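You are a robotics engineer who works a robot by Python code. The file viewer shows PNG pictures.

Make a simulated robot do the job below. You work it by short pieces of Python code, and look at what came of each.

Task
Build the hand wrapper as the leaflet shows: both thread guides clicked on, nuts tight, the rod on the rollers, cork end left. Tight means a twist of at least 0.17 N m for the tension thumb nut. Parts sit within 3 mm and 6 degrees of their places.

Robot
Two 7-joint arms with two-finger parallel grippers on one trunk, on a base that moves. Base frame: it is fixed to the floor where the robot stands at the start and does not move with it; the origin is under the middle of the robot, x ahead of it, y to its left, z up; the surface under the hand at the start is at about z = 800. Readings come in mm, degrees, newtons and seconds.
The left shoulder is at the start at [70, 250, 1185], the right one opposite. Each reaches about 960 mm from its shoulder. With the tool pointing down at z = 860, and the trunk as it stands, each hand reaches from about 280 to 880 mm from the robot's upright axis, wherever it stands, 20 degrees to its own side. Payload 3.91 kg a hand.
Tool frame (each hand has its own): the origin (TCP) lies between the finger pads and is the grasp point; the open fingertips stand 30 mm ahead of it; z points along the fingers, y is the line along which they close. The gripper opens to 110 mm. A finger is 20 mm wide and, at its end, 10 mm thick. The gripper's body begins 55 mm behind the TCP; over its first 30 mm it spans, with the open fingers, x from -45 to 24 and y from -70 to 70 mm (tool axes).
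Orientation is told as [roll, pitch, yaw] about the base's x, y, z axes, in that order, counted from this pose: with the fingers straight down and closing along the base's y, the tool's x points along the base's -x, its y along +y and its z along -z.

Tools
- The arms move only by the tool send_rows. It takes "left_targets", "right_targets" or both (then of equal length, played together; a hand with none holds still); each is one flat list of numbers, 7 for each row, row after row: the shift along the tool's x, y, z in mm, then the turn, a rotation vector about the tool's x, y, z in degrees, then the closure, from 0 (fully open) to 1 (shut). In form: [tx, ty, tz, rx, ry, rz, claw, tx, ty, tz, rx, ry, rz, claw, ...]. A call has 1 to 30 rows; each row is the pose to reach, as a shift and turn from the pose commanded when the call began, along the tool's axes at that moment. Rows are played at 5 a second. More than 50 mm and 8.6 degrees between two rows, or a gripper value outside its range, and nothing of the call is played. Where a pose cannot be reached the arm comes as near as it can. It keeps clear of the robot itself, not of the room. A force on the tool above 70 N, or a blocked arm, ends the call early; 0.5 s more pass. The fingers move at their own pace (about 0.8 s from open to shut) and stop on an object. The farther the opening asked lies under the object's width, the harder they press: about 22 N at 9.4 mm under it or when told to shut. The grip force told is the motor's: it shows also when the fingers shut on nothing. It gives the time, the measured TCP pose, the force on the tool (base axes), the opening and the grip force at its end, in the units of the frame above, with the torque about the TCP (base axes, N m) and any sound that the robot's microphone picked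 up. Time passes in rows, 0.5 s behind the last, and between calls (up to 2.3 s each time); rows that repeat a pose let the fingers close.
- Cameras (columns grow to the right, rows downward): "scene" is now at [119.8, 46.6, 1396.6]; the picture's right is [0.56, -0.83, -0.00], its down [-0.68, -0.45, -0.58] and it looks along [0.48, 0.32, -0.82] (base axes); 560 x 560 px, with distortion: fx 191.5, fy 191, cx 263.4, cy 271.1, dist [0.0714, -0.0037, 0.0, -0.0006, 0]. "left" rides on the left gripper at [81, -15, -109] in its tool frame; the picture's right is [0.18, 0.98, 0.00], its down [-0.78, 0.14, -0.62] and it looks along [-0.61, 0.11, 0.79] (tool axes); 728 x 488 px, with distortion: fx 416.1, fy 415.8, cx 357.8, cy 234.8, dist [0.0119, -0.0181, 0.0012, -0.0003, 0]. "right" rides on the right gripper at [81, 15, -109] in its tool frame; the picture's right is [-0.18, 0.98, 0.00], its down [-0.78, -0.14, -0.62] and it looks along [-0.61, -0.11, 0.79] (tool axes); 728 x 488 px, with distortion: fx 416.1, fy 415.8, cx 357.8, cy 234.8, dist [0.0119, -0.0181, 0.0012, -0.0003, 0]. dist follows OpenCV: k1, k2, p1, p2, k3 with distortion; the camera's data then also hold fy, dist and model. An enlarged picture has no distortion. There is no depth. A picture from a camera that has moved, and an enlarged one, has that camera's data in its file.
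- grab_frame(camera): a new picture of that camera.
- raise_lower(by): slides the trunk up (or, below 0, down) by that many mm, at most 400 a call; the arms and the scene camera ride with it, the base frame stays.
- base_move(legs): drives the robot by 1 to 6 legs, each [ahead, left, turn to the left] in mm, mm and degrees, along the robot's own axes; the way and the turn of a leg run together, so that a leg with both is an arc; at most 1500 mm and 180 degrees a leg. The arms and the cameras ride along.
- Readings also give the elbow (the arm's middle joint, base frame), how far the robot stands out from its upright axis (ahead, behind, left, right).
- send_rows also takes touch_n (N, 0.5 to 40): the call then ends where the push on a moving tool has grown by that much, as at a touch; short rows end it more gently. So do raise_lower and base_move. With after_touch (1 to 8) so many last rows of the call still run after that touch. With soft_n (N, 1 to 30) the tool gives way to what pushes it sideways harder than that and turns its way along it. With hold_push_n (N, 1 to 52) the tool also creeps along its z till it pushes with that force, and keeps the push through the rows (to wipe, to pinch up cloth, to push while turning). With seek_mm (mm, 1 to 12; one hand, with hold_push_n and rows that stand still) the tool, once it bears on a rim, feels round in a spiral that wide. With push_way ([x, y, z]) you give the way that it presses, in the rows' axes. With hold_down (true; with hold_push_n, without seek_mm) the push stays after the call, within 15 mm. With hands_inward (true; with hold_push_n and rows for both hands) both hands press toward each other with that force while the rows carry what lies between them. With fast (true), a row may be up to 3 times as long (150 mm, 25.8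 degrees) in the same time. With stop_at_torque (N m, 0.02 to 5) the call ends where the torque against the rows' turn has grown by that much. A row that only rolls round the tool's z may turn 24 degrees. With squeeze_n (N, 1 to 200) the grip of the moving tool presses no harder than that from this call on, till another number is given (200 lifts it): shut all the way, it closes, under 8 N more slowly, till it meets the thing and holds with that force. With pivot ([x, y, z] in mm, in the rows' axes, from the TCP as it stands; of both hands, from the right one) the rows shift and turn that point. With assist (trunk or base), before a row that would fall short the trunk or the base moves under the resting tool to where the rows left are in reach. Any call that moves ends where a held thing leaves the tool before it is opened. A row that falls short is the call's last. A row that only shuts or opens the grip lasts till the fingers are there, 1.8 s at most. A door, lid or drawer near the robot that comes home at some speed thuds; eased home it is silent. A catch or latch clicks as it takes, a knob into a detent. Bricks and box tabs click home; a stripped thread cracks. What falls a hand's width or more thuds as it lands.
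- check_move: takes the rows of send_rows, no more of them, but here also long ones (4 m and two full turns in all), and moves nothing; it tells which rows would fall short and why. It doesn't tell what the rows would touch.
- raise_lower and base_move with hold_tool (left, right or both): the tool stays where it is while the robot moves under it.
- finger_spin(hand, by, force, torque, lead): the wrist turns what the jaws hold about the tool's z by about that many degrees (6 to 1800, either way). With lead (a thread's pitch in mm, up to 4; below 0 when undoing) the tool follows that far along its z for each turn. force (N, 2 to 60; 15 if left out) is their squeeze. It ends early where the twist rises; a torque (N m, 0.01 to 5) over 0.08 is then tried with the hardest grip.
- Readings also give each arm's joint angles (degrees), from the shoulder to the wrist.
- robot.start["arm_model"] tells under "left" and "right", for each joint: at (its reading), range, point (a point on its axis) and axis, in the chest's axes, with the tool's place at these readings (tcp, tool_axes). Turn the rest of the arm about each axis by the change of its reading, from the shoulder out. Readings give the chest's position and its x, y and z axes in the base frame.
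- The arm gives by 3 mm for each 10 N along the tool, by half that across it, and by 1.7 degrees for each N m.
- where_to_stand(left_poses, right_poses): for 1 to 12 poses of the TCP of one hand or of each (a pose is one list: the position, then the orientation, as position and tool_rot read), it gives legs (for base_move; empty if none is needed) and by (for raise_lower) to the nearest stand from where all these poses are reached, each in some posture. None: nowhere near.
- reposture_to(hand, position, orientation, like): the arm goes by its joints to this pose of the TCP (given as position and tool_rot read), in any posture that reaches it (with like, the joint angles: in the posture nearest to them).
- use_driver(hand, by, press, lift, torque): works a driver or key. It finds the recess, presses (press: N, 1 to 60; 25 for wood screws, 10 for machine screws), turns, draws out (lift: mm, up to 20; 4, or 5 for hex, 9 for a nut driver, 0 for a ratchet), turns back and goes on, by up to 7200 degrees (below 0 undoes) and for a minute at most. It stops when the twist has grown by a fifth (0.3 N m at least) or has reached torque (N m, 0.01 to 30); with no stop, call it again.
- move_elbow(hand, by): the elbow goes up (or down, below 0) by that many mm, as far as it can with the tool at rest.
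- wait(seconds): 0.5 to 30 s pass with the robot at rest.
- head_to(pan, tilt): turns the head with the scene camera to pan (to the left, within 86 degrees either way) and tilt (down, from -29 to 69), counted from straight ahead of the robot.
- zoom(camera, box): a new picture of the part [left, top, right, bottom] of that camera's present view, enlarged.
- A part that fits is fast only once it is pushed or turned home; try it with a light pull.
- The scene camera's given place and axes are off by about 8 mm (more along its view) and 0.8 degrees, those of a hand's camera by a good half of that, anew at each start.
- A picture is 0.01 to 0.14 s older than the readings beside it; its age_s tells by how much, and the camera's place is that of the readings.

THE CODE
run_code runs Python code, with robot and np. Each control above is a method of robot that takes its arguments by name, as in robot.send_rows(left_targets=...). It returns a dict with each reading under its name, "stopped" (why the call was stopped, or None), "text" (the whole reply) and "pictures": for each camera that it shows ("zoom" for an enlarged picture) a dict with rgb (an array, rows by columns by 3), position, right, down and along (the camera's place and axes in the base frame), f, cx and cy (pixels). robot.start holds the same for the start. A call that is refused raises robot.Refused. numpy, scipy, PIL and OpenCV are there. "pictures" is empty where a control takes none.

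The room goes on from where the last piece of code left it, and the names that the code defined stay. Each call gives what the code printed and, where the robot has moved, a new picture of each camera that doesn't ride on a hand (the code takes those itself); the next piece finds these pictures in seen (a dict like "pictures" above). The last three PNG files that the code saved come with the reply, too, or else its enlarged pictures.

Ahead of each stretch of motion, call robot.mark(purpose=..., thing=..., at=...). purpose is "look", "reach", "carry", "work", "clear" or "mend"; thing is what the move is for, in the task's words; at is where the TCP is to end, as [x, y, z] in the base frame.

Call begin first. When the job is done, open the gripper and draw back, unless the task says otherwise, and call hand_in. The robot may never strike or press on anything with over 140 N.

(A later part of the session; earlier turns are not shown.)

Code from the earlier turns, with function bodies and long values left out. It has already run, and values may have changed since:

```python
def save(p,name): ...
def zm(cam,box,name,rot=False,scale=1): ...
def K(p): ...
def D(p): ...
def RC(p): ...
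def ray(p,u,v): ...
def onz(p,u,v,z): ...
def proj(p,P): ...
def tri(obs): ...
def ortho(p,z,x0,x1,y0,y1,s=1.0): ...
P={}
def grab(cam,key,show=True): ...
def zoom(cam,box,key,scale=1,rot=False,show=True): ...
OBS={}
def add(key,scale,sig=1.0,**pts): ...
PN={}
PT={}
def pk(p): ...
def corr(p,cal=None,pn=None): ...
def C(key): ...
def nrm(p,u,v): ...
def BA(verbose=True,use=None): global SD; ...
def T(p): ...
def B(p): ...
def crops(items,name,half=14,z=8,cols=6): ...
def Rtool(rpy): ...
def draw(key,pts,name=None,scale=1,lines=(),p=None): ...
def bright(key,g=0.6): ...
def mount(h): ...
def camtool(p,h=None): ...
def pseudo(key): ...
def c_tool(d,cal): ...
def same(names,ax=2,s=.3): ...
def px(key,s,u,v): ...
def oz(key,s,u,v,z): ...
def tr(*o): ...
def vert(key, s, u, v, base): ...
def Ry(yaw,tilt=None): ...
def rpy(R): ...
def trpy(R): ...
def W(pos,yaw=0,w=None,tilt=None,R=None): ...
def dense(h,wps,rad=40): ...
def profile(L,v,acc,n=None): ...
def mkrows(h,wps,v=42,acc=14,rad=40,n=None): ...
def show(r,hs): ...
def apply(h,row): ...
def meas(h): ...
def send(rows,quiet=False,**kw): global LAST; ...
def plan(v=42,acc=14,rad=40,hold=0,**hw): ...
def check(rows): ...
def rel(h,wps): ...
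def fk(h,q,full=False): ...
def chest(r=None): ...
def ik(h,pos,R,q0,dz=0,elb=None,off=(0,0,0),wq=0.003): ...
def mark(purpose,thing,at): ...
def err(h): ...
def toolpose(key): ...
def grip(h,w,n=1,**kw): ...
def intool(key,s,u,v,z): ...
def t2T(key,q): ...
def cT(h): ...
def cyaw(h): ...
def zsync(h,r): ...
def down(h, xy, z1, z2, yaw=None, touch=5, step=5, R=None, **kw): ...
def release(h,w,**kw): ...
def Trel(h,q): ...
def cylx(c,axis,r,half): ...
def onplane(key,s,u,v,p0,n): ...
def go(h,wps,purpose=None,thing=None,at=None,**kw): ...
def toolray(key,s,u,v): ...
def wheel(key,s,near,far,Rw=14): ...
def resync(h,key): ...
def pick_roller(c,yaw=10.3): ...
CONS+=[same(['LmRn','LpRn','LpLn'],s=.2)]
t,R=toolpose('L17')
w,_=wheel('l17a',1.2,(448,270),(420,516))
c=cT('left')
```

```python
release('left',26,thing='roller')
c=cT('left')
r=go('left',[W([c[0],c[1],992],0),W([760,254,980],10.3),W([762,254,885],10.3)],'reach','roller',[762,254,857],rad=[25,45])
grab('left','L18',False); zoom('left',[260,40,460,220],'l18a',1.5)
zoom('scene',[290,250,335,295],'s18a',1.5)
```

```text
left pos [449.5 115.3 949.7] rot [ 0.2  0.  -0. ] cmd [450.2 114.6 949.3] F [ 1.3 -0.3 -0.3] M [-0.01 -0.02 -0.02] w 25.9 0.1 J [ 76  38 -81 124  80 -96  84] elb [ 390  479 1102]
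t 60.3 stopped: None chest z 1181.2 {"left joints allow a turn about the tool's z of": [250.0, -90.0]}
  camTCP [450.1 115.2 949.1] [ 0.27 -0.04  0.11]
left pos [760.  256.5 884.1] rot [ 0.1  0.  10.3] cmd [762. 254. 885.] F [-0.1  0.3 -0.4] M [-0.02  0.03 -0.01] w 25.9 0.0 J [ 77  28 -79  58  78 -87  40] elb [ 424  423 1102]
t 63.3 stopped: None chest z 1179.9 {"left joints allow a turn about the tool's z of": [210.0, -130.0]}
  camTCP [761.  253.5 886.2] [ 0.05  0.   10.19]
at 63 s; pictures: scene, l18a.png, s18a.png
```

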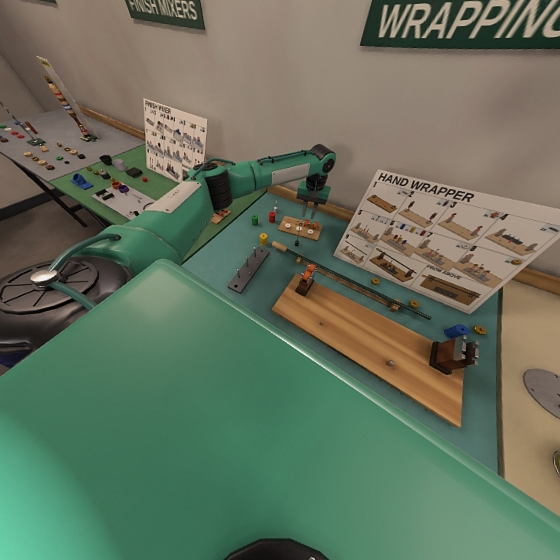

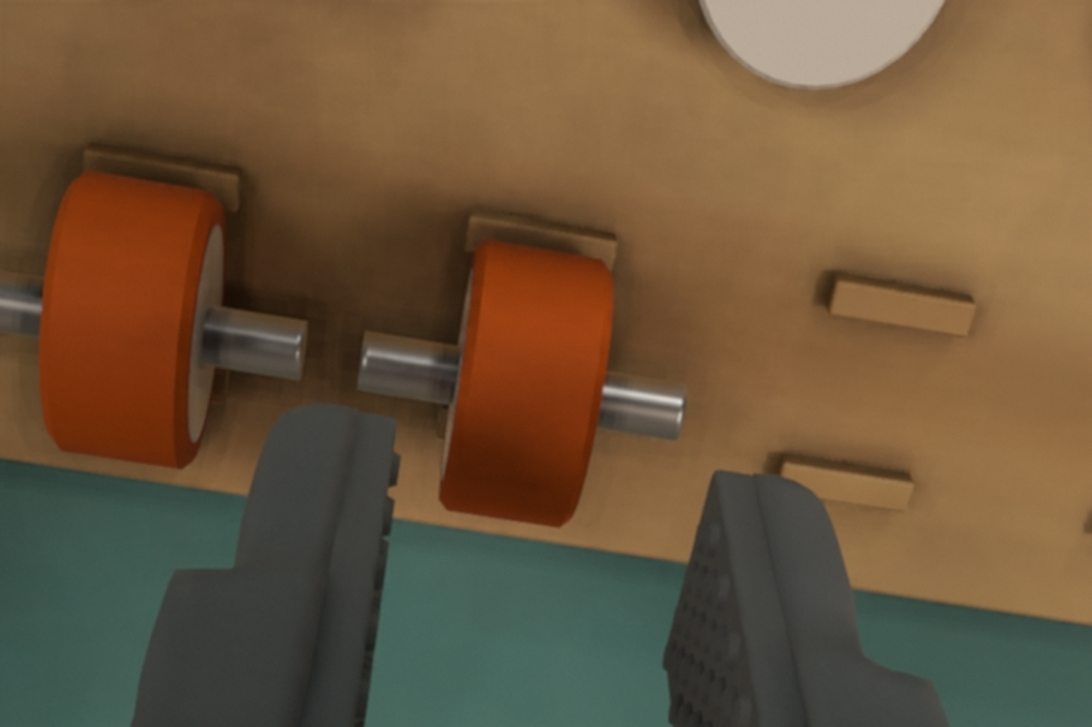

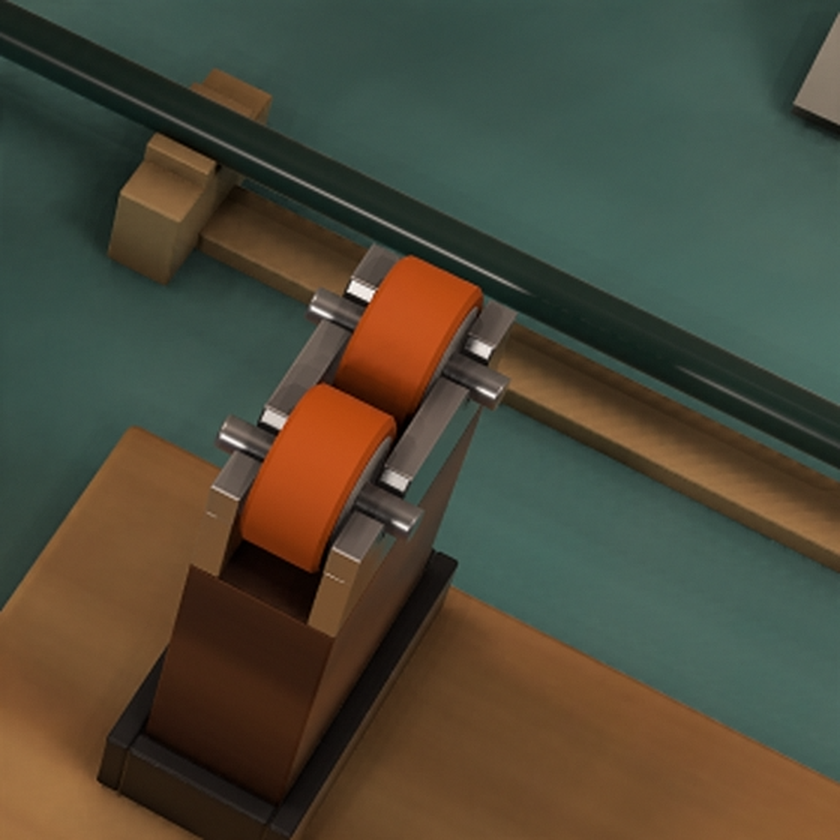

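```python
add('l18a',1.5,2,r3L=(683,416),r3R=(363,360),r4L=(304,349))
names=BA(False)
resync('left','L18'); c=T((PT['r3L']+PT['r3R'])/2); print(c)
pick_roller(c-[0,0,0.7])
c=cT('left')
r=go('left',[W([c[0],c[1],1000],10.3),W([560,120,1010],3),W([478,-264.6,1000],0.2),W([478,-264.6,975],0.2)],'carry','roller',[478,-265,947],rad=[60,80,20])
grab('left','L19'); zoom('left',[260,10,460,220],'l19a',1.5)
```

```text
resync by [-1.11 -0.19  1.1 ] PN [ 0.    0.02 -0.01  0.27 -0.07  0.09]
[761.95 253.69 822.07]
left pos [759.2 256.4 855.7] rot [ 0.1  0.  10.3] cmd [762.  253.7 856.7] F [ 0.3  0.2 -0.1] M [0. 0. 0.] w 25.9 0.0 J [ 75  27 -80  56  77 -84  39] elb [ 424  415 1090]
t 64.4 stopped: None chest z 1182.1 {"left joints allow a turn about the tool's z of": [210.0, -130.0]}
  camTCP [761.1 253.9 858.1] [ 0.1  -0.03 10.29]
left pos [760.2 256.1 856.2] rot [ 0.1  0.  10.3] cmd [762.  253.7 856.7] F [ 0.6 -0.4 -0.6] M [0.   0.05 0.02] w 13.0 22.1 J [ 75  27 -80  56  77 -84  39] elb [ 426  414 1088]
t 64.9 stopped: None chest z 1182.1 {"left joints allow a turn about the tool's z of": [210.0, -130.0]}
  camTCP [761.8 254.8 858. ] [ 0.2  -0.1  10.33]
left pos [ 477.4 -261.5  972.4] rot [-0.1  0.   0.3] cmd [ 478.  -264.6  975. ] F [ 0.7 -0.6 -0.9] M [-0.01 -0.01 -0.02] w 13.0 22.1 J [ 82 -18 -83  72  79 -96  88] elb [ 443  108 1131]
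t 69.5 stopped: None chest z 1183.7 {"left joints allow a turn about the tool's z of": [260.0, -80.0]}
  camTCP [ 477.5 -264.2  973.8] [-0.04 -0.05  0.3 ]
at 70 s; pictures: scene, L19.png, l19a.png
```

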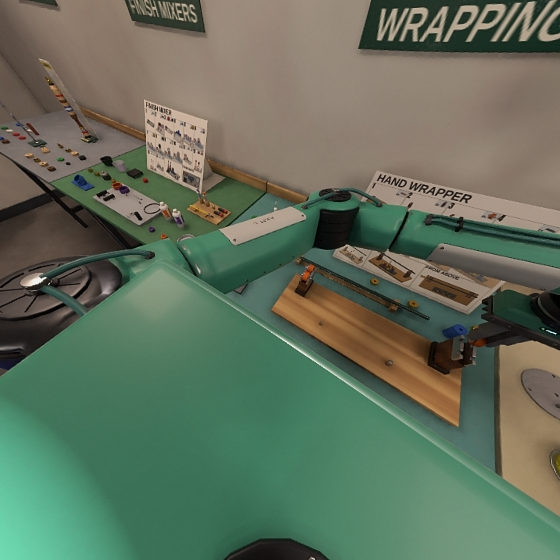

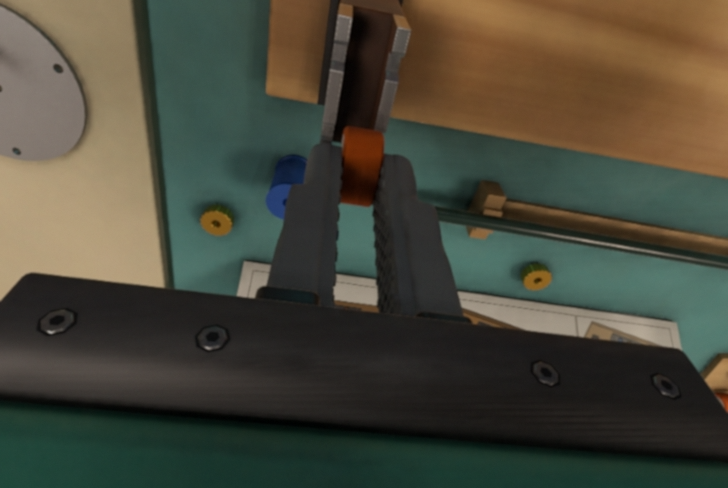

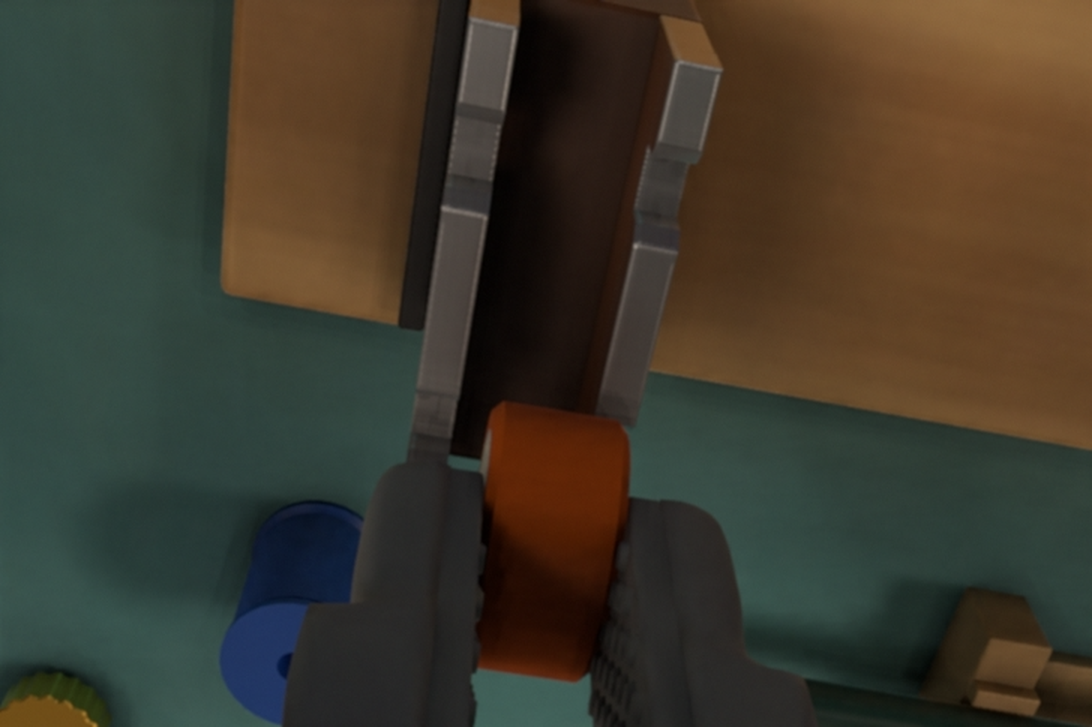

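```python
w,_=wheel('l19a',1.5,(561,410),(529,675)); print(w,_)
add('l19a',1.5,1.5,RpRn=(494,23),RpLn=(699,66),RmRn=(465,211),RmLn=(656,248),RmRf=(438,392),RmLf=(618,423),bFR=(221,293))
add('s11a',1.5,2,RpRn=(622,459),RpLn=(503,398),RmRn=(626,381),RmLn=(513,323),RmRf=(634,293),RmLf=(521,238),blu=(508,108),n3=(676,104))
add('L19',1,0.5,n3=(216,223),n1=(537,280))
CONS+=[same(['LmRn','RpRn','RpLn','RmRn','RmLn','RmRf','RmLf'],s=.2)]
names=BA()
q=np.array([T(PT[n]) for n in ['RmRn','RmRf','RmLn','RmLf','RpRn','RpLn']]); print(q,q[:4].mean(0))
resync('left','L19'); print(cT('left'),trpy(toolpose('L19')[1]), t2T('L19',[w[0],0,w[1]]))
```

```text
[ 0.02 35.47] 0.0066926475631845506
scene [-0.14 -0.41  0.33 -1.86  8.39 -0.13] -0.0001 +- [0.09 0.09 0.07 1.02 1.04 1.22]
left [-0.11 -0.03  0.3   0.72  0.92 10.33] 0.0003 +- [0.08 0.06 0.05 0.43 0.62 0.98]
right [ 0.06 -0.29 -0.33  5.63  1.13  1.44] 0.0002 +- [0.12 0.1  0.08 0.58 0.76 1.05]
rms 0.49 pose noise rms [0.03 0.04 0.02 0.31 0.34 0.15]
[[ 452.26 -275.43  914.92]
 [ 473.17 -275.47  914.93]
 [ 452.38 -254.34  914.95]
 [ 473.13 -254.07  914.96]
 [ 433.7  -275.36  914.95]
 [ 433.84 -254.18  914.94]] [ 462.73 -264.83  914.94]
resync by [-0.18  1.07 -1.02] PN [-0.06  0.06 -0.01  0.45  0.36  0.11]
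[ 477.82 -263.53  973.98] [ 0.01 -0.1   0.34] [ 477.86 -263.52  938.5 ]
at 70 s; pictures: none, as the robot has not moved
```

```python
c=cT('left')
r=down('left',c[:2]+[0.3,-1.2],968,944,touch=5,yaw=0.1,step=4)
```

```text
left pos [ 477.5 -264.   946.2] rot [0.  0.  0.3] cmd [ 478.1 -264.7  944. ] F [ 0.5 -0.6  4.6] M [ 0.08  0.01 -0.04] w 13.0 22.2 J [ 80 -18 -86  70  78 -94  88] elb [ 438  108 1115]
t 71.4 stopped: None chest z 1182.8 {"left joints allow a turn about the tool's z of": [260.0, -90.0]}
  camTCP [ 480.2 -264.7  946.7] [-0.04  0.08  0.22]
at 71 s; pictures: scene
```

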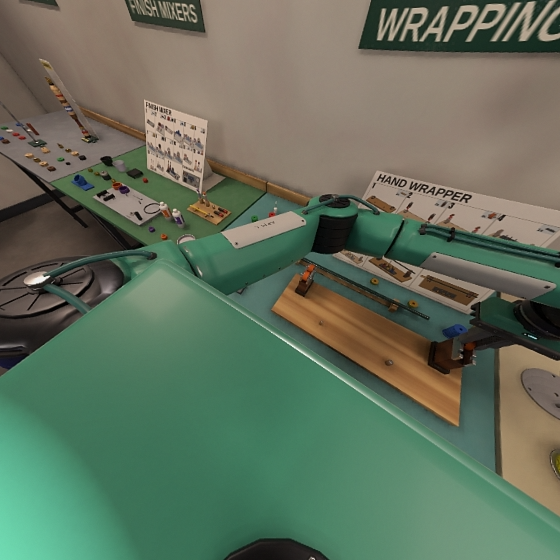

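```python
def release(h,w,thing='part',up=0):
    mark('clear',thing,cT(h)); c=float(np.clip(1-w/110,0,1)); return send({h:np.array([[0,0,-up,0,0,0,c]]*(2 if up else 1))},quiet=True)
release('left',26,'roller',up=2.5)
c=cT('left')
r=go('left',[W([c[0],c[1],995],0),W([560,130,1000],4),W([762,214.5,985],10.3),W([769.1,214.4,885],10.3)],'reach','roller',[769,214,857],rad=[25,80,45])
grab('left','L20',False); zoom('left',[260,40,460,220],'l20a',1.5)
zoom('scene',[425,325,495,395],'s20a',1.5)
```

```text
left pos [770.  214.9 884.1] rot [-0.1  0.2 10.2] cmd [769.1 214.4 885. ] F [-0.2 -0.4  0. ] M [ 0.    0.01 -0.03] w 25.9 0.1 J [ 77  23 -80  55  77 -87  41] elb [ 436  389 1101]
t 76.7 stopped: None chest z 1182.5 {"left joints allow a turn about the tool's z of": [210.0, -130.0]}
  camTCP [770.3 213.4 886.4] [-0.01  0.11 10.25]
at 77 s; pictures: scene, l20a.png, s20a.png
```

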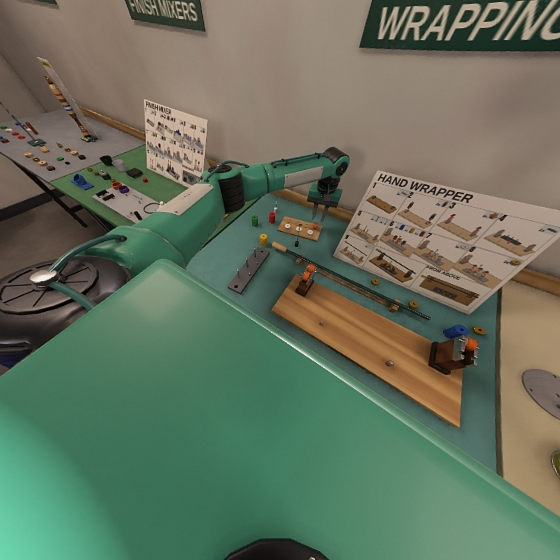

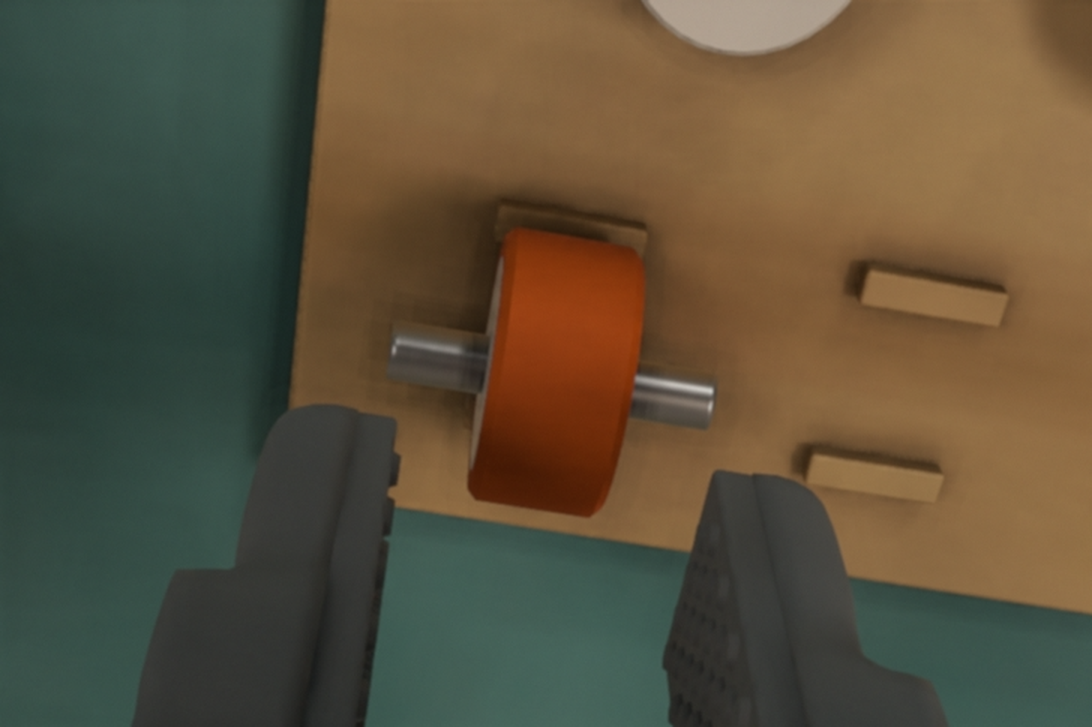

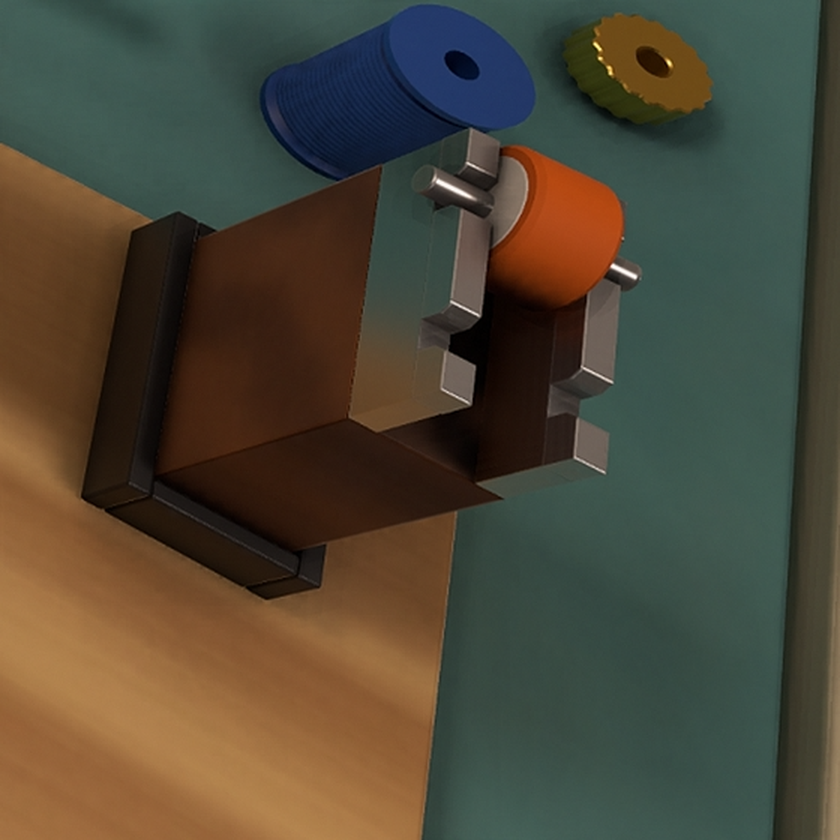

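```python
add('l20a',1.5,2,r4L=(714,404),r4R=(391,349))
names=BA(False)
resync('left','L20'); c=T((PT['r4L']+PT['r4R'])/2); print(c)
pick_roller(c-[0,0,0.7])
c=cT('left')
r=go('left',[W([c[0],c[1],1005],10.3),W([560,130,1015],3),W([447.2,-264.8,1000],0.1),W([447.2,-264.8,975],0.1)],'carry','roller',[447,-265,947],rad=[60,80,20])
grab('left','L21'); zoom('left',[260,10,460,220],'l21a',1.5)
```

```text
resync by [ 1.15 -1.96  1.2 ] PN [ 0.03 -0.05 -0.02 -0.75 -0.36 -0.02]
[768.9  214.52 822.42]
left pos [766.8 217.5 856.6] rot [-0.1  0.1 10.2] cmd [768.9 214.5 857. ] F [-0.3  0.6  0.2] M [ 0.01  0.01 -0.01] w 25.9 0.1 J [ 76  23 -82  54  78 -84  41] elb [ 435  389 1089]
t 77.8 stopped: None chest z 1180.3 {"left joints allow a turn about the tool's z of": [210.0, -130.0]}
  camTCP [768.  216.3 854.9] [-0.07 -0.03 10.3 ]
left pos [766.9 216.9 854.4] rot [-0.1  0.1 10.2] cmd [768.9 214.5 857. ] F [-0.5 -0.2 -0.6] M [-0.01 -0.02  0.01] w 13.1 22.0 J [ 76  23 -82  54  78 -84  41] elb [ 435  386 1089]
t 78.3 stopped: None chest z 1180.3 {"left joints allow a turn about the tool's z of": [210.0, -130.0]}
  camTCP [768.7 215.9 856.1] [ 0.06 -0.01 10.2 ]
left pos [ 445.3 -261.1  972.9] rot [ 0.1  0.1 -0. ] cmd [ 447.2 -264.8  975. ] F [ 0.7  0.9 -0.4] M [-0.01  0.01 -0.02] w 13.1 21.8 J [ 82 -18 -84  77  80 -96  93] elb [ 440  111 1126]
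t 83.1 stopped: None chest z 1181.9 {"left joints allow a turn about the tool's z of": [260.0, -80.0]}
  camTCP [ 446.3 -263.8  974. ] [ 0.13 -0.08 -0.13]
at 83 s; pictures: scene, L21.png, l21a.png
```

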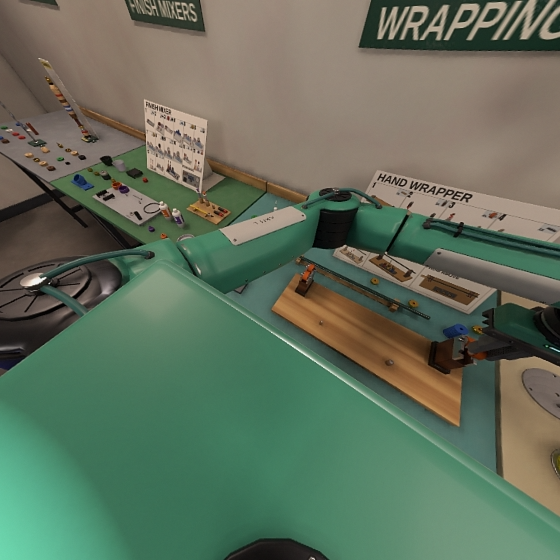

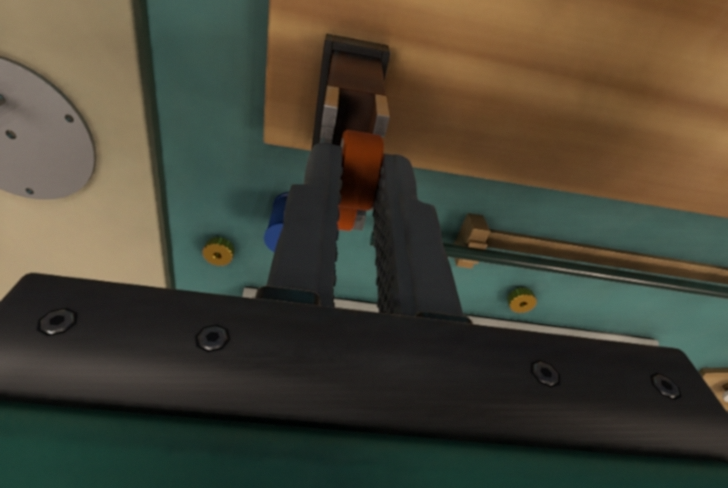

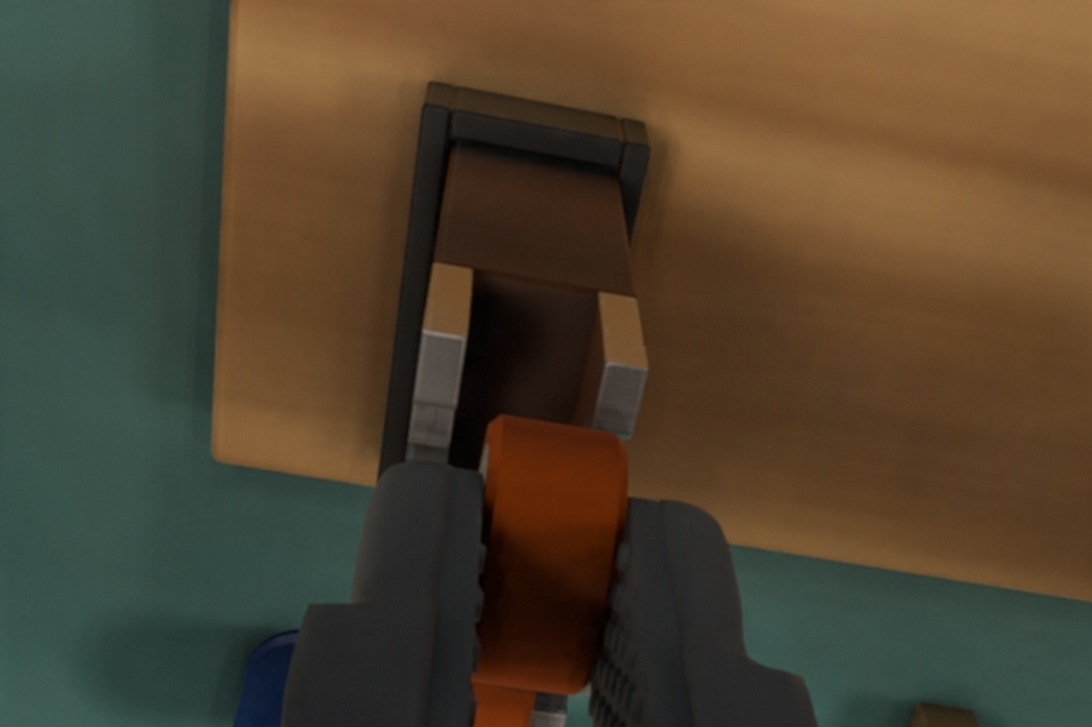

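```python
w,_=wheel('l21a',1.5,(558,423),(526,690)); print(w,_)
add('l21a',1.5,1.5,RpRn=(444,333),RpLn=(627,366),bFR=(212,461),sRNL=(650,147),sRNR=(423,104),sRNLb=(645,121),sRNRb=(429,82))
add('L21',1,0.5,n3=(217,254),n1=(523,302))
names=BA()
q=np.array([T(PT[n]) for n in ['RmRn','RmRf','RmLn','RmLf','RpRn','RpLn']]); print(q[:4].mean(0))
resync('left','L21'); print(cT('left'),trpy(toolpose('L21')[1]), t2T('L21',[w[0],0,w[1]]))
```

```text
[-0.45 33.28] -1.6786543899529676
scene [-0.14 -0.4   0.31 -1.9   8.44 -0.32] 0.0 +- [0.08 0.09 0.07 1.   1.02 1.21]
left [-0.14 -0.02  0.29  0.69  0.79 10.29] 0.0003 +- [0.08 0.06 0.05 0.43 0.62 0.98]
right [ 0.03 -0.28 -0.34  5.59  1.08  1.32] 0.0001 +- [0.12 0.1  0.08 0.58 0.76 1.04]
rms 0.49 pose noise rms [0.03 0.04 0.02 0.35 0.35 0.16]
[ 462.91 -264.94  915.21]
resync by [-1.15  1.31 -0.92] PN [-0.05  0.06  0.01  0.23 -0.24 -0.13]
[ 446.05 -263.49  974.08] [ 0.19 -0.12 -0.1 ] [ 446.57 -263.38  940.8 ]
at 83 s; pictures: none, as the robot has not moved
```

```python
c=cT('left')
r=down('left',c[:2]+[0.7,-1.4],968,942.5,touch=4,yaw=0.3,step=4)
```

```text
left pos [ 445.8 -262.6  945.9] rot [0.3 0.  0.6] cmd [ 446.8 -264.9  942.5] F [0.6 0.6 0.6] M [-0.02 -0.01  0.02] w 13.1 22.4 J [ 80 -18 -86  76  79 -94  93] elb [ 442  108 1117]
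t 85.4 stopped: stopped in row 8 (left hand): the force on the tool changed by as much as was asked; the commanded pose now lies on the row's line, as far along as the tool got chest z 1182.2 {"left joints allow a turn about the tool's z of": [260.0, -80.0], 'stopped in row 8 (left hand)': "the force on the tool changed by as much as was asked; the commanded pose now lies on the row's line, as far along as the tool got"}
  camTCP [ 446.6 -265.7  946.9] [0.16 0.08 0.48]
at 85 s; pictures: scene
```

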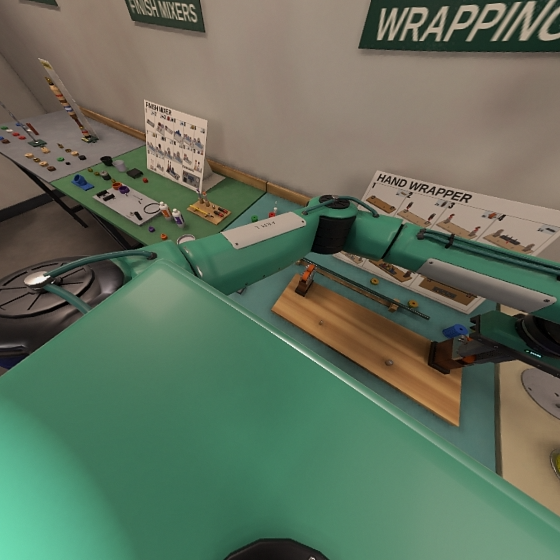

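```python
def fakecam(h,pos,yaw,tilt=None):
    M,t=mount(h); R=Ry(yaw,tilt); p=dict(P['L21' if h=='left' else 'R1']); p['position']=B(pos)+R@t; p['right'],p['down'],p['along']=M@R.T; return corr(p,pn=np.zeros(6))
print(proj(fakecam('left',[425,25,990],-82),[B([377,18,841]),B([376,-167,841])]))
release('left',26,'roller')
c=cT('left')
r=go('left',[W([c[0],c[1],990],-3,35),W([425,25,990],-82,76)],'reach','carriage plate',[435,324,835],rad=25)
grab('left','L22')
zoom('scene',[425,325,495,395],'s22a',1.2)
```

```text
[[272.22  57.06]
 [228.71 278.87]]
left pos [426.3  27.9 989.3] rot [ -0.2   0.2 -82. ] cmd [425.  25. 990.] F [-0.9  0.2 -0.4] M [-0.    0.04 -0.04] w 76.0 0.0 J [ 83  24 -82 121  86 -97  14] elb [ 440  397 1133]
t 89.5 stopped: None chest z 1180.0 {"left joints allow a turn about the tool's z of": [180.0, -160.0]}
  camTCP [427.3  26.7 990.9] [ -0.13   0.05 -81.98]
at 90 s; pictures: scene, L22.png, s22a.png
```

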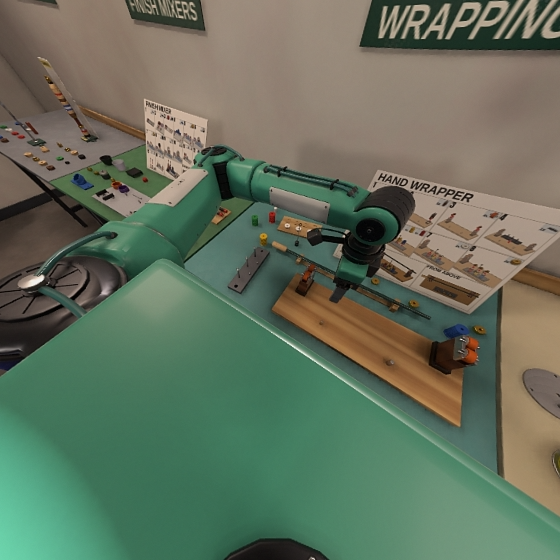

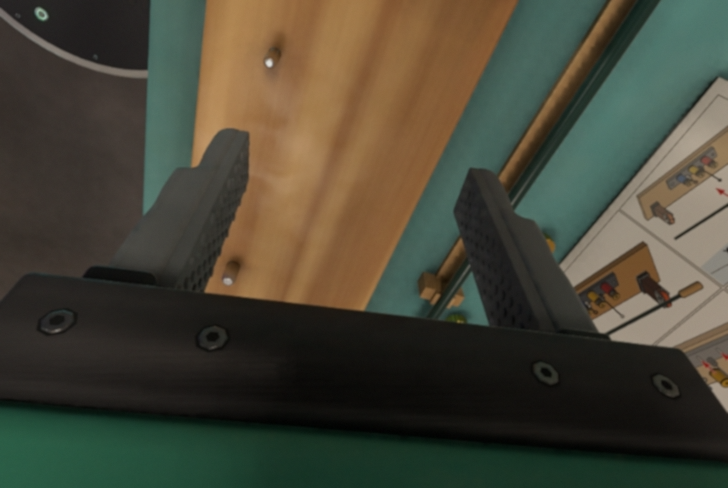

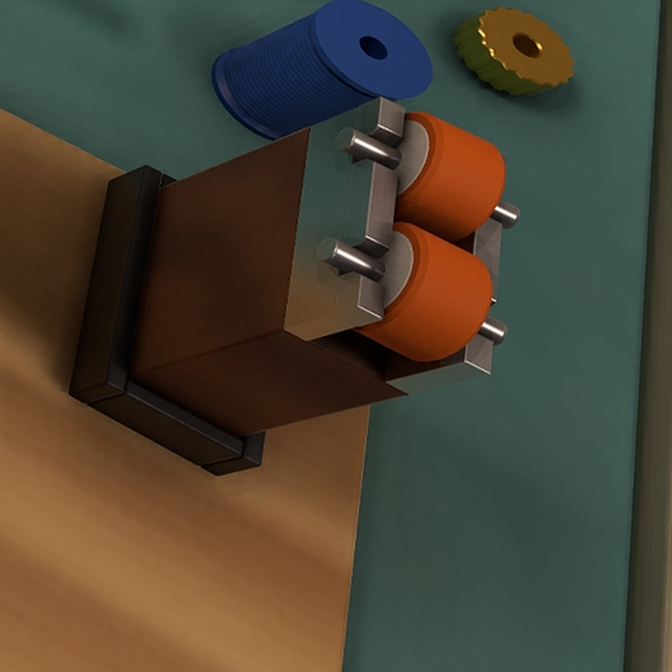

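```python
zoom('left',[220,20,340,100],'l22a',1.2); zoom('left',[180,230,300,310],'l22b',1.2)
zoom('scene',[300,290,420,410],'s22b',2)
```

```text
at 90 s; pictures: l22a.png, l22b.png, s22b.png
```

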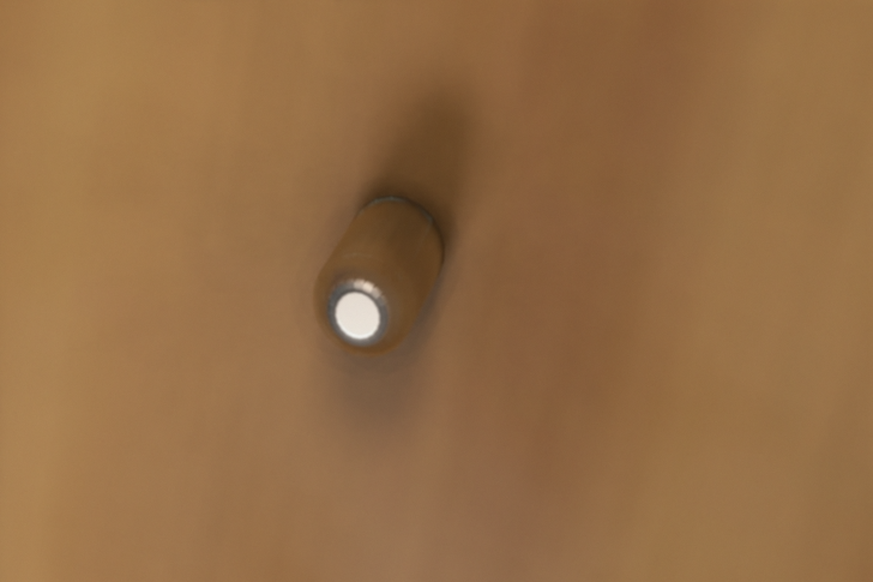

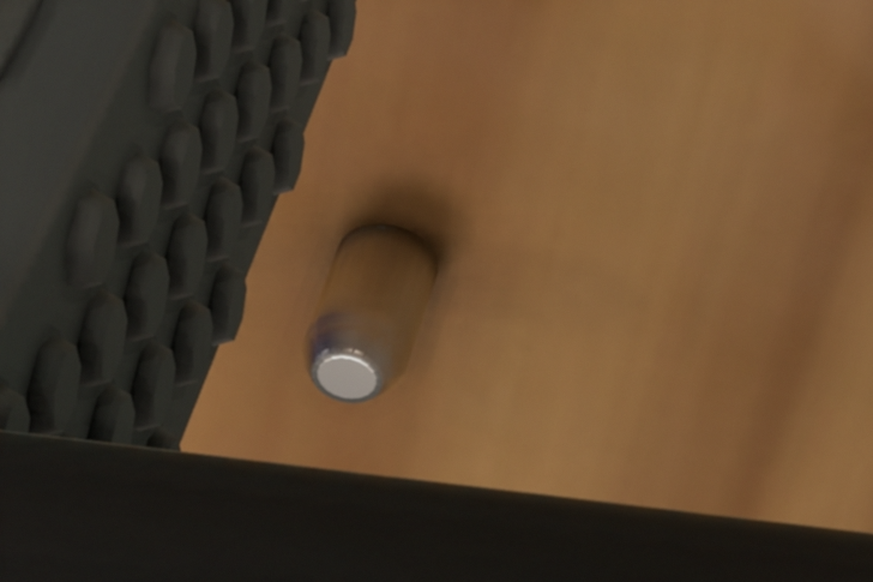

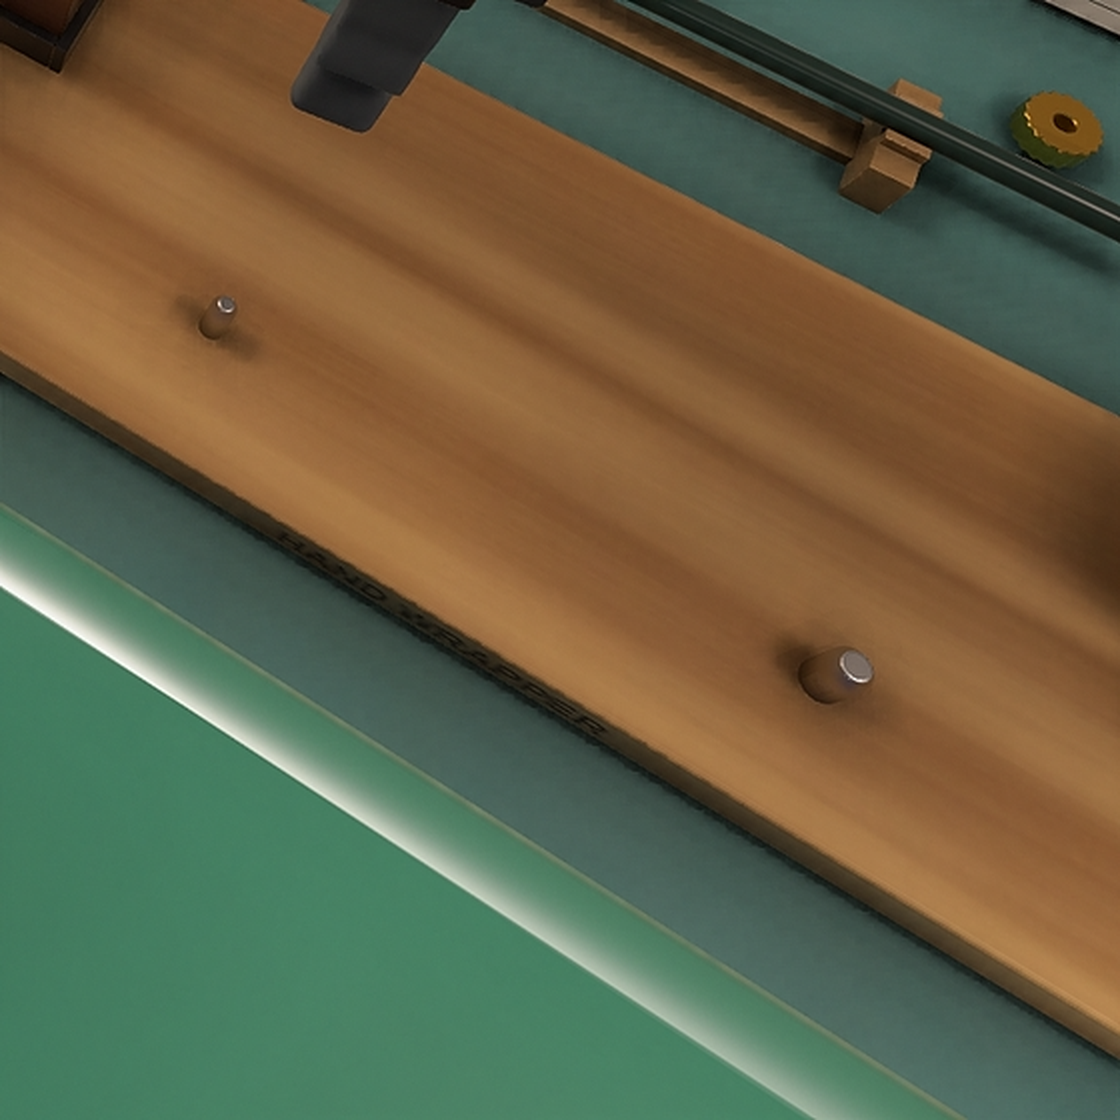

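```python
add('l22a',1.2,1.5,dL=(357,316)); add('l22b',1.2,1.5,dR=(347,378))
add('s22b',2,0.7,dL=(225,303),dR=(855,665),n2=(1065,123),sLNRb=(58,72))
add('s1d',2,0.7,dL=(683,736)); add('s1e',2,0.7,dR=(233,680))
CONS+=[same(['dL','dR'],s=.2)]
names=BA()
a,b=T(PT['dL']),T(PT['dR']); print(a,b,np.linalg.norm(a-b),np.degrees(np.arctan2((a-b)[1],(a-b)[0])),SD['dL'])
resync('left','L22')
r=go('left',[W([435,324,985],-170,76),W([435,324,925],-175.6,76)],'reach','carriage plate',[435,324,835],rad=50)
grab('left','L23')
```

```text
scene [-0.17 -0.42  0.3  -1.33  8.34 -0.42] -0.0 +- [0.08 0.09 0.07 0.97 0.99 1.18]
left [-0.11 -0.03  0.29  0.37  0.74 10.28] 0.0003 +- [0.08 0.06 0.05 0.38 0.61 0.93]
right [ 0.02 -0.3  -0.36  5.54  1.1   1.36] 0.0001 +- [0.12 0.1  0.08 0.58 0.76 1.  ]
rms 0.49 pose noise rms [0.04 0.04 0.02 0.34 0.37 0.16]
[376.85  16.73 841.8 ] [ 376.48 -167.33  841.81] 184.06302206578337 89.88573699400972 [0.53 0.44 1.55]
resync by [1.77 2.28 0.43] PN [ 0.09 -0.04  0.02 -0.23 -0.67 -0.08]
left pos [432.  321.9 924.7] rot [  -0.1   -0.2 -175.6] cmd [435. 324. 925.] F [-0.1  0.5 -0.4] M [ 0.   -0.02  0.02] w 76.0 0.1 J [  72   71  -83  128   80  -86 -118] elb [ 213  624 1142]
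t 93.6 stopped: None chest z 1185.0 {"left joints allow a turn about the tool's z of": [50.0, -290.0]}
  camTCP [433.1 319.9 926.6] [   0.05   -0.25 -175.54]
at 94 s; pictures: scene, L23.png
```

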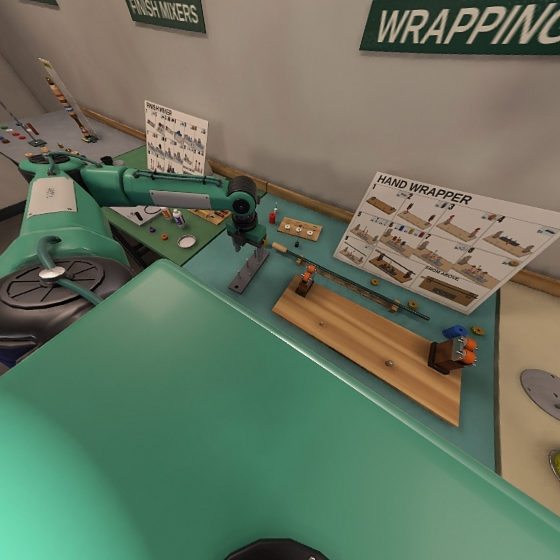

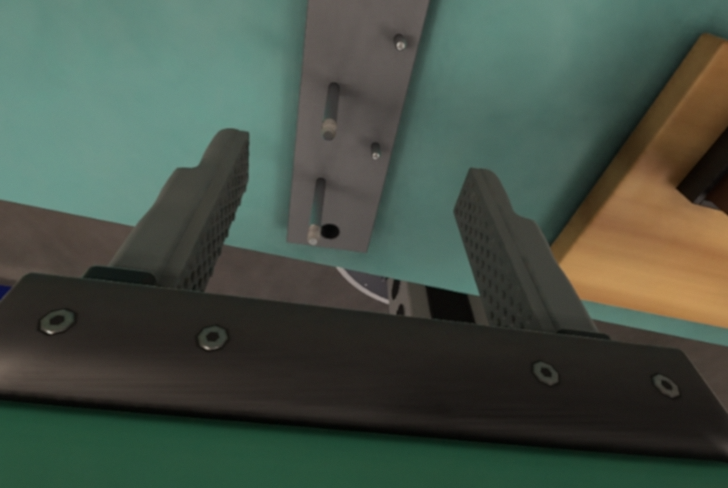

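```python
zoom('left',[270,20,450,150],'l23a',1.5); zoom('left',[260,140,440,265],'l23b',1.5)
```

```text
at 94 s; pictures: l23a.png, l23b.png
```

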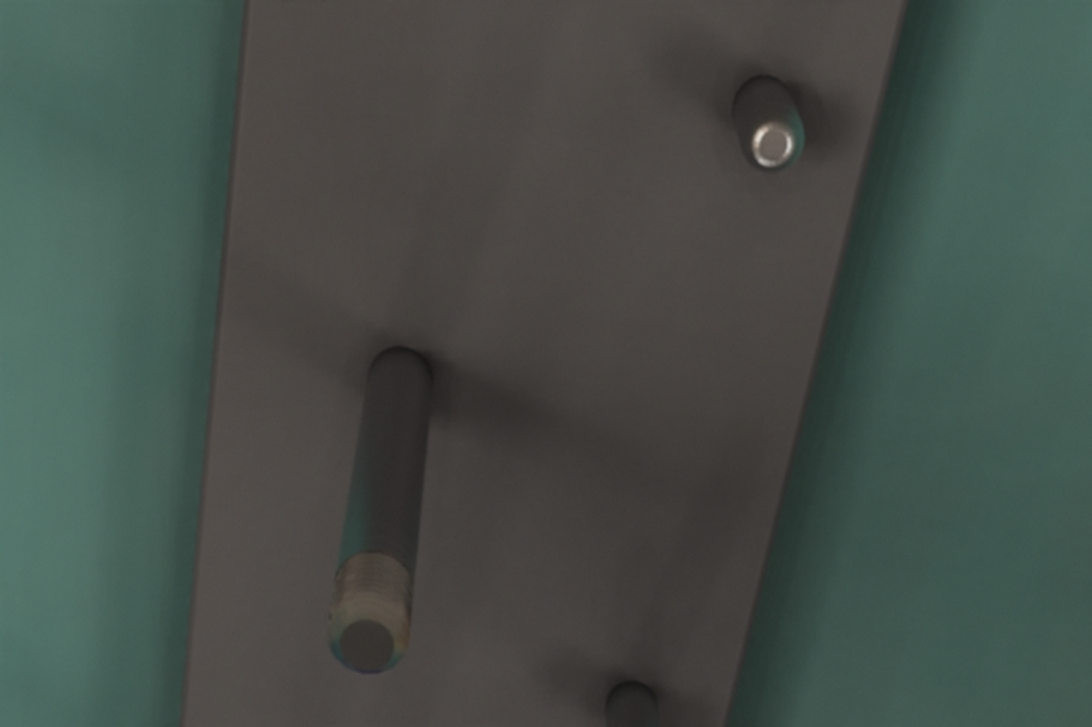

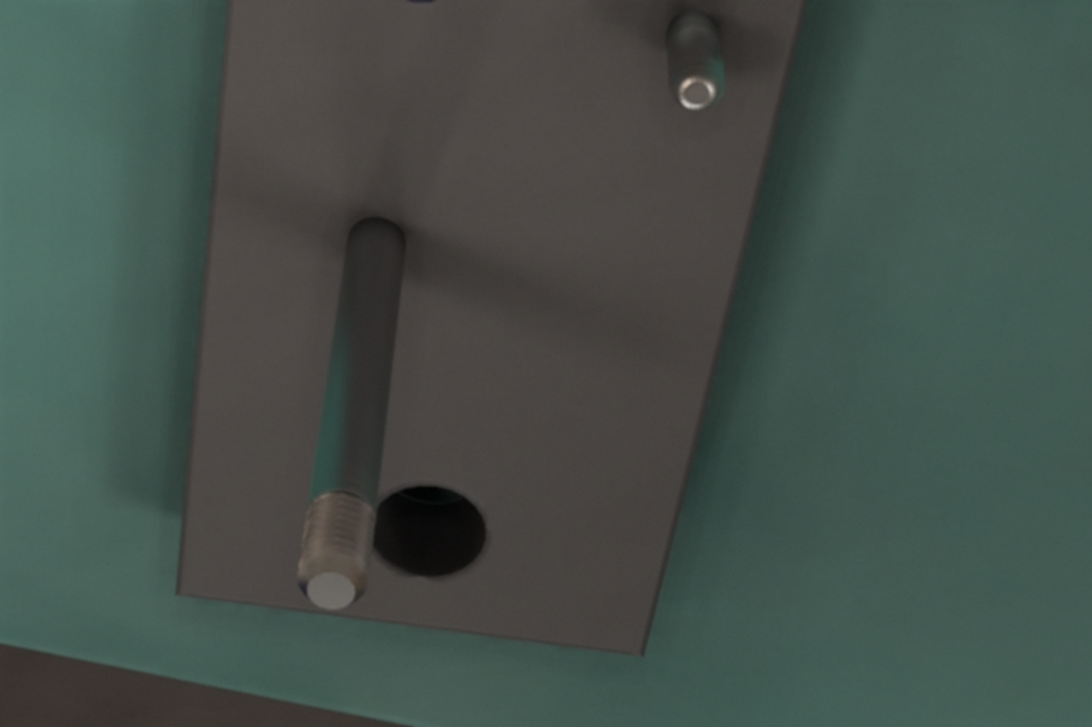

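```python
add('l23a',1.5,1.5,stB=(366,645),pinBC=(772,144))
add('l23b',1.5,1.5,stA=(330,591),pinAB=(696,92),hL=(429,530),plNL=(176,595),plNR=(644,656))
add('s1a',2,0.7,hL=(352,970),plNL=(258,972),plNR=(406,1042))
add('s6a',2,0.7,hL=(348,1078))
names=BA()
PL={n:T(PT[n]) for n in ['hS','hL','stA','stB','stC','pinAB','pinBC','plNL','plNR','plFL','plFR']}
c=(PL['hS']+PL['hL'])/2; d=(PL['hS']-PL['hL']); d[2]=0; d/=np.linalg.norm(d); e=np.array([-d[1],d[0],0]); print(c,np.degrees(np.arctan2(d[1],d[0])))
for n,p in PL.items(): print(n,np.round([(p-c)@d,(p-c)@e,p[2]-c[2]],2))
resync('left','L23'); print(cT('left'),trpy(toolpose('L23')[1]))
```

```text
scene [-0.19 -0.4   0.32 -1.67  8.24 -0.95] -0.0 +- [0.08 0.08 0.06 0.92 0.95 1.14]
left [-0.11 -0.04  0.29  0.15  0.57  9.76] 0.0004 +- [0.07 0.05 0.05 0.29 0.61 0.86]
right [ 0.02 -0.34 -0.35  5.5   1.09  0.94] 0.0001 +- [0.12 0.1  0.08 0.6  0.76 0.96]
rms 0.51 pose noise rms [0.04 0.04 0.02 0.36 0.4  0.16]
[434.79 322.88 813.8 ] 4.643510540226919
hS [91.94 -0.    0.08]
hL [-91.94  -0.    -0.08]
stA [-56.04  10.05  56.07]
stB [ 0.03  9.98 55.87]
stC [55.81 10.03 55.89]
pinAB [-27.94 -17.12  11.59]
pinBC [ 28.   -17.07  11.76]
plNL [-106.35   26.73   -0.35]
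plNR [-105.8   -27.36   -0.09]
plFL [105.92  26.52  -0.23]
plFR [105.68 -26.77  -0.27]
resync by [-1.26 -3.6   0.6 ] PN [ 0.06  0.   -0.03 -0.33 -0.99  0.33]
[433.74 320.4  925.6 ] [   0.02   -0.19 -175.51]
at 94 s; pictures: none, as the robot has not moved
```

```python
r=go('left',[W([434.8,322.9,885],-175.45,72),W([434.8,322.9,835],-175.45,72)],v=25,acc=10,rad=20)
r=grip('left',0)
grab('left','L24')
```

```text
left pos [432.6 325.8 832.3] rot [  -0.1   -0.3 -175.6] cmd [434.8 322.9 835. ] F [-0.1  0.9  0.2] M [ 0.04 -0.01 -0.03] w 71.9 0.1 J [  68   69  -91  124   71  -76 -118] elb [ 221  617 1122]
t 95.2 stopped: None chest z 1181.0 {"left joints allow a turn about the tool's z of": [50.0, -290.0]}
  camTCP [432.9 324.3 833. ] [   0.01   -0.39 -175.61]
left pos [432.3 325.4 832.8] rot [  -0.2   -0.  -175.5] cmd [434.8 322.9 835. ] F [ 1.4 -0.1  1.5] M [-0.14  0.04  0.03] w 53.6 22.0 J [  68   69  -91  124   70  -76 -118] elb [ 221  617 1122]
t 96.2 stopped: None chest z 1181.0 {"left joints allow a turn about the tool's z of": [50.0, -290.0]}
  camTCP [434.1 324.  833.9] [  -0.25    0.05 -175.58]
at 96 s; pictures: scene, L24.png
```

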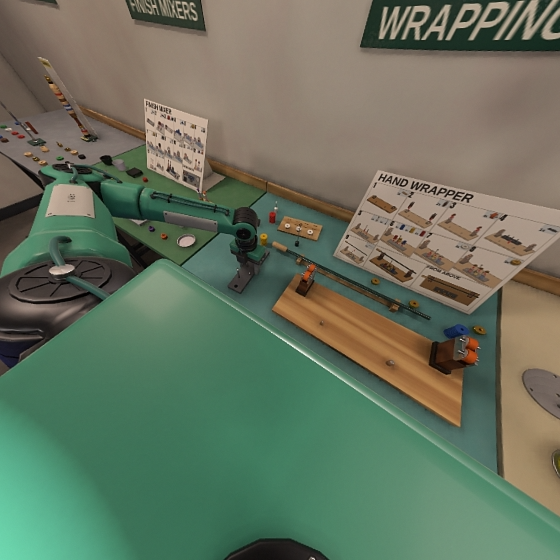

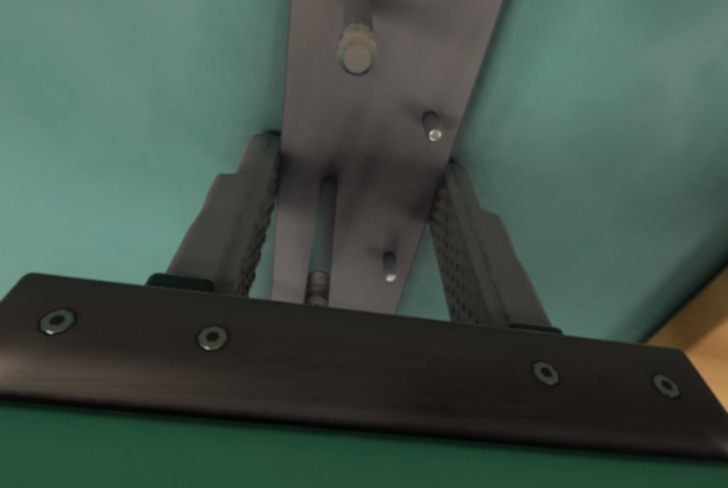

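```python
c=cT('left')
r=go('left',[W([c[0]-5,c[1],985],-170),W([376.6,-40,980],-92),W([376.6,-75.3,925],-90.1),W([376.6,-75.3,885],-90.1)],'carry','carriage plate',[376.6,-75.3,855],rad=[50,40,20],v=36,acc=10)
grab('left','L25'); zoom('scene',[295,285,425,415],'s25a',2)
```

```text
left pos [374.9 -72.5 884.6] rot [  0.    0.2 -90.2] cmd [376.6 -75.3 885. ] F [ 0.4  0.  -2.8] M [-0.01  0.    0.01] w 53.6 22.5 J [ 73   9 -93 114  72 -92  15] elb [ 452  288 1069]
t 101.1 stopped: None chest z 1184.7 {"left joints allow a turn about the tool's z of": [190.0, -160.0]}
  camTCP [375.6 -75.3 884.8] [  0.16   0.15 -90.32]
at 101 s; pictures: scene, L25.png, s25a.png
```

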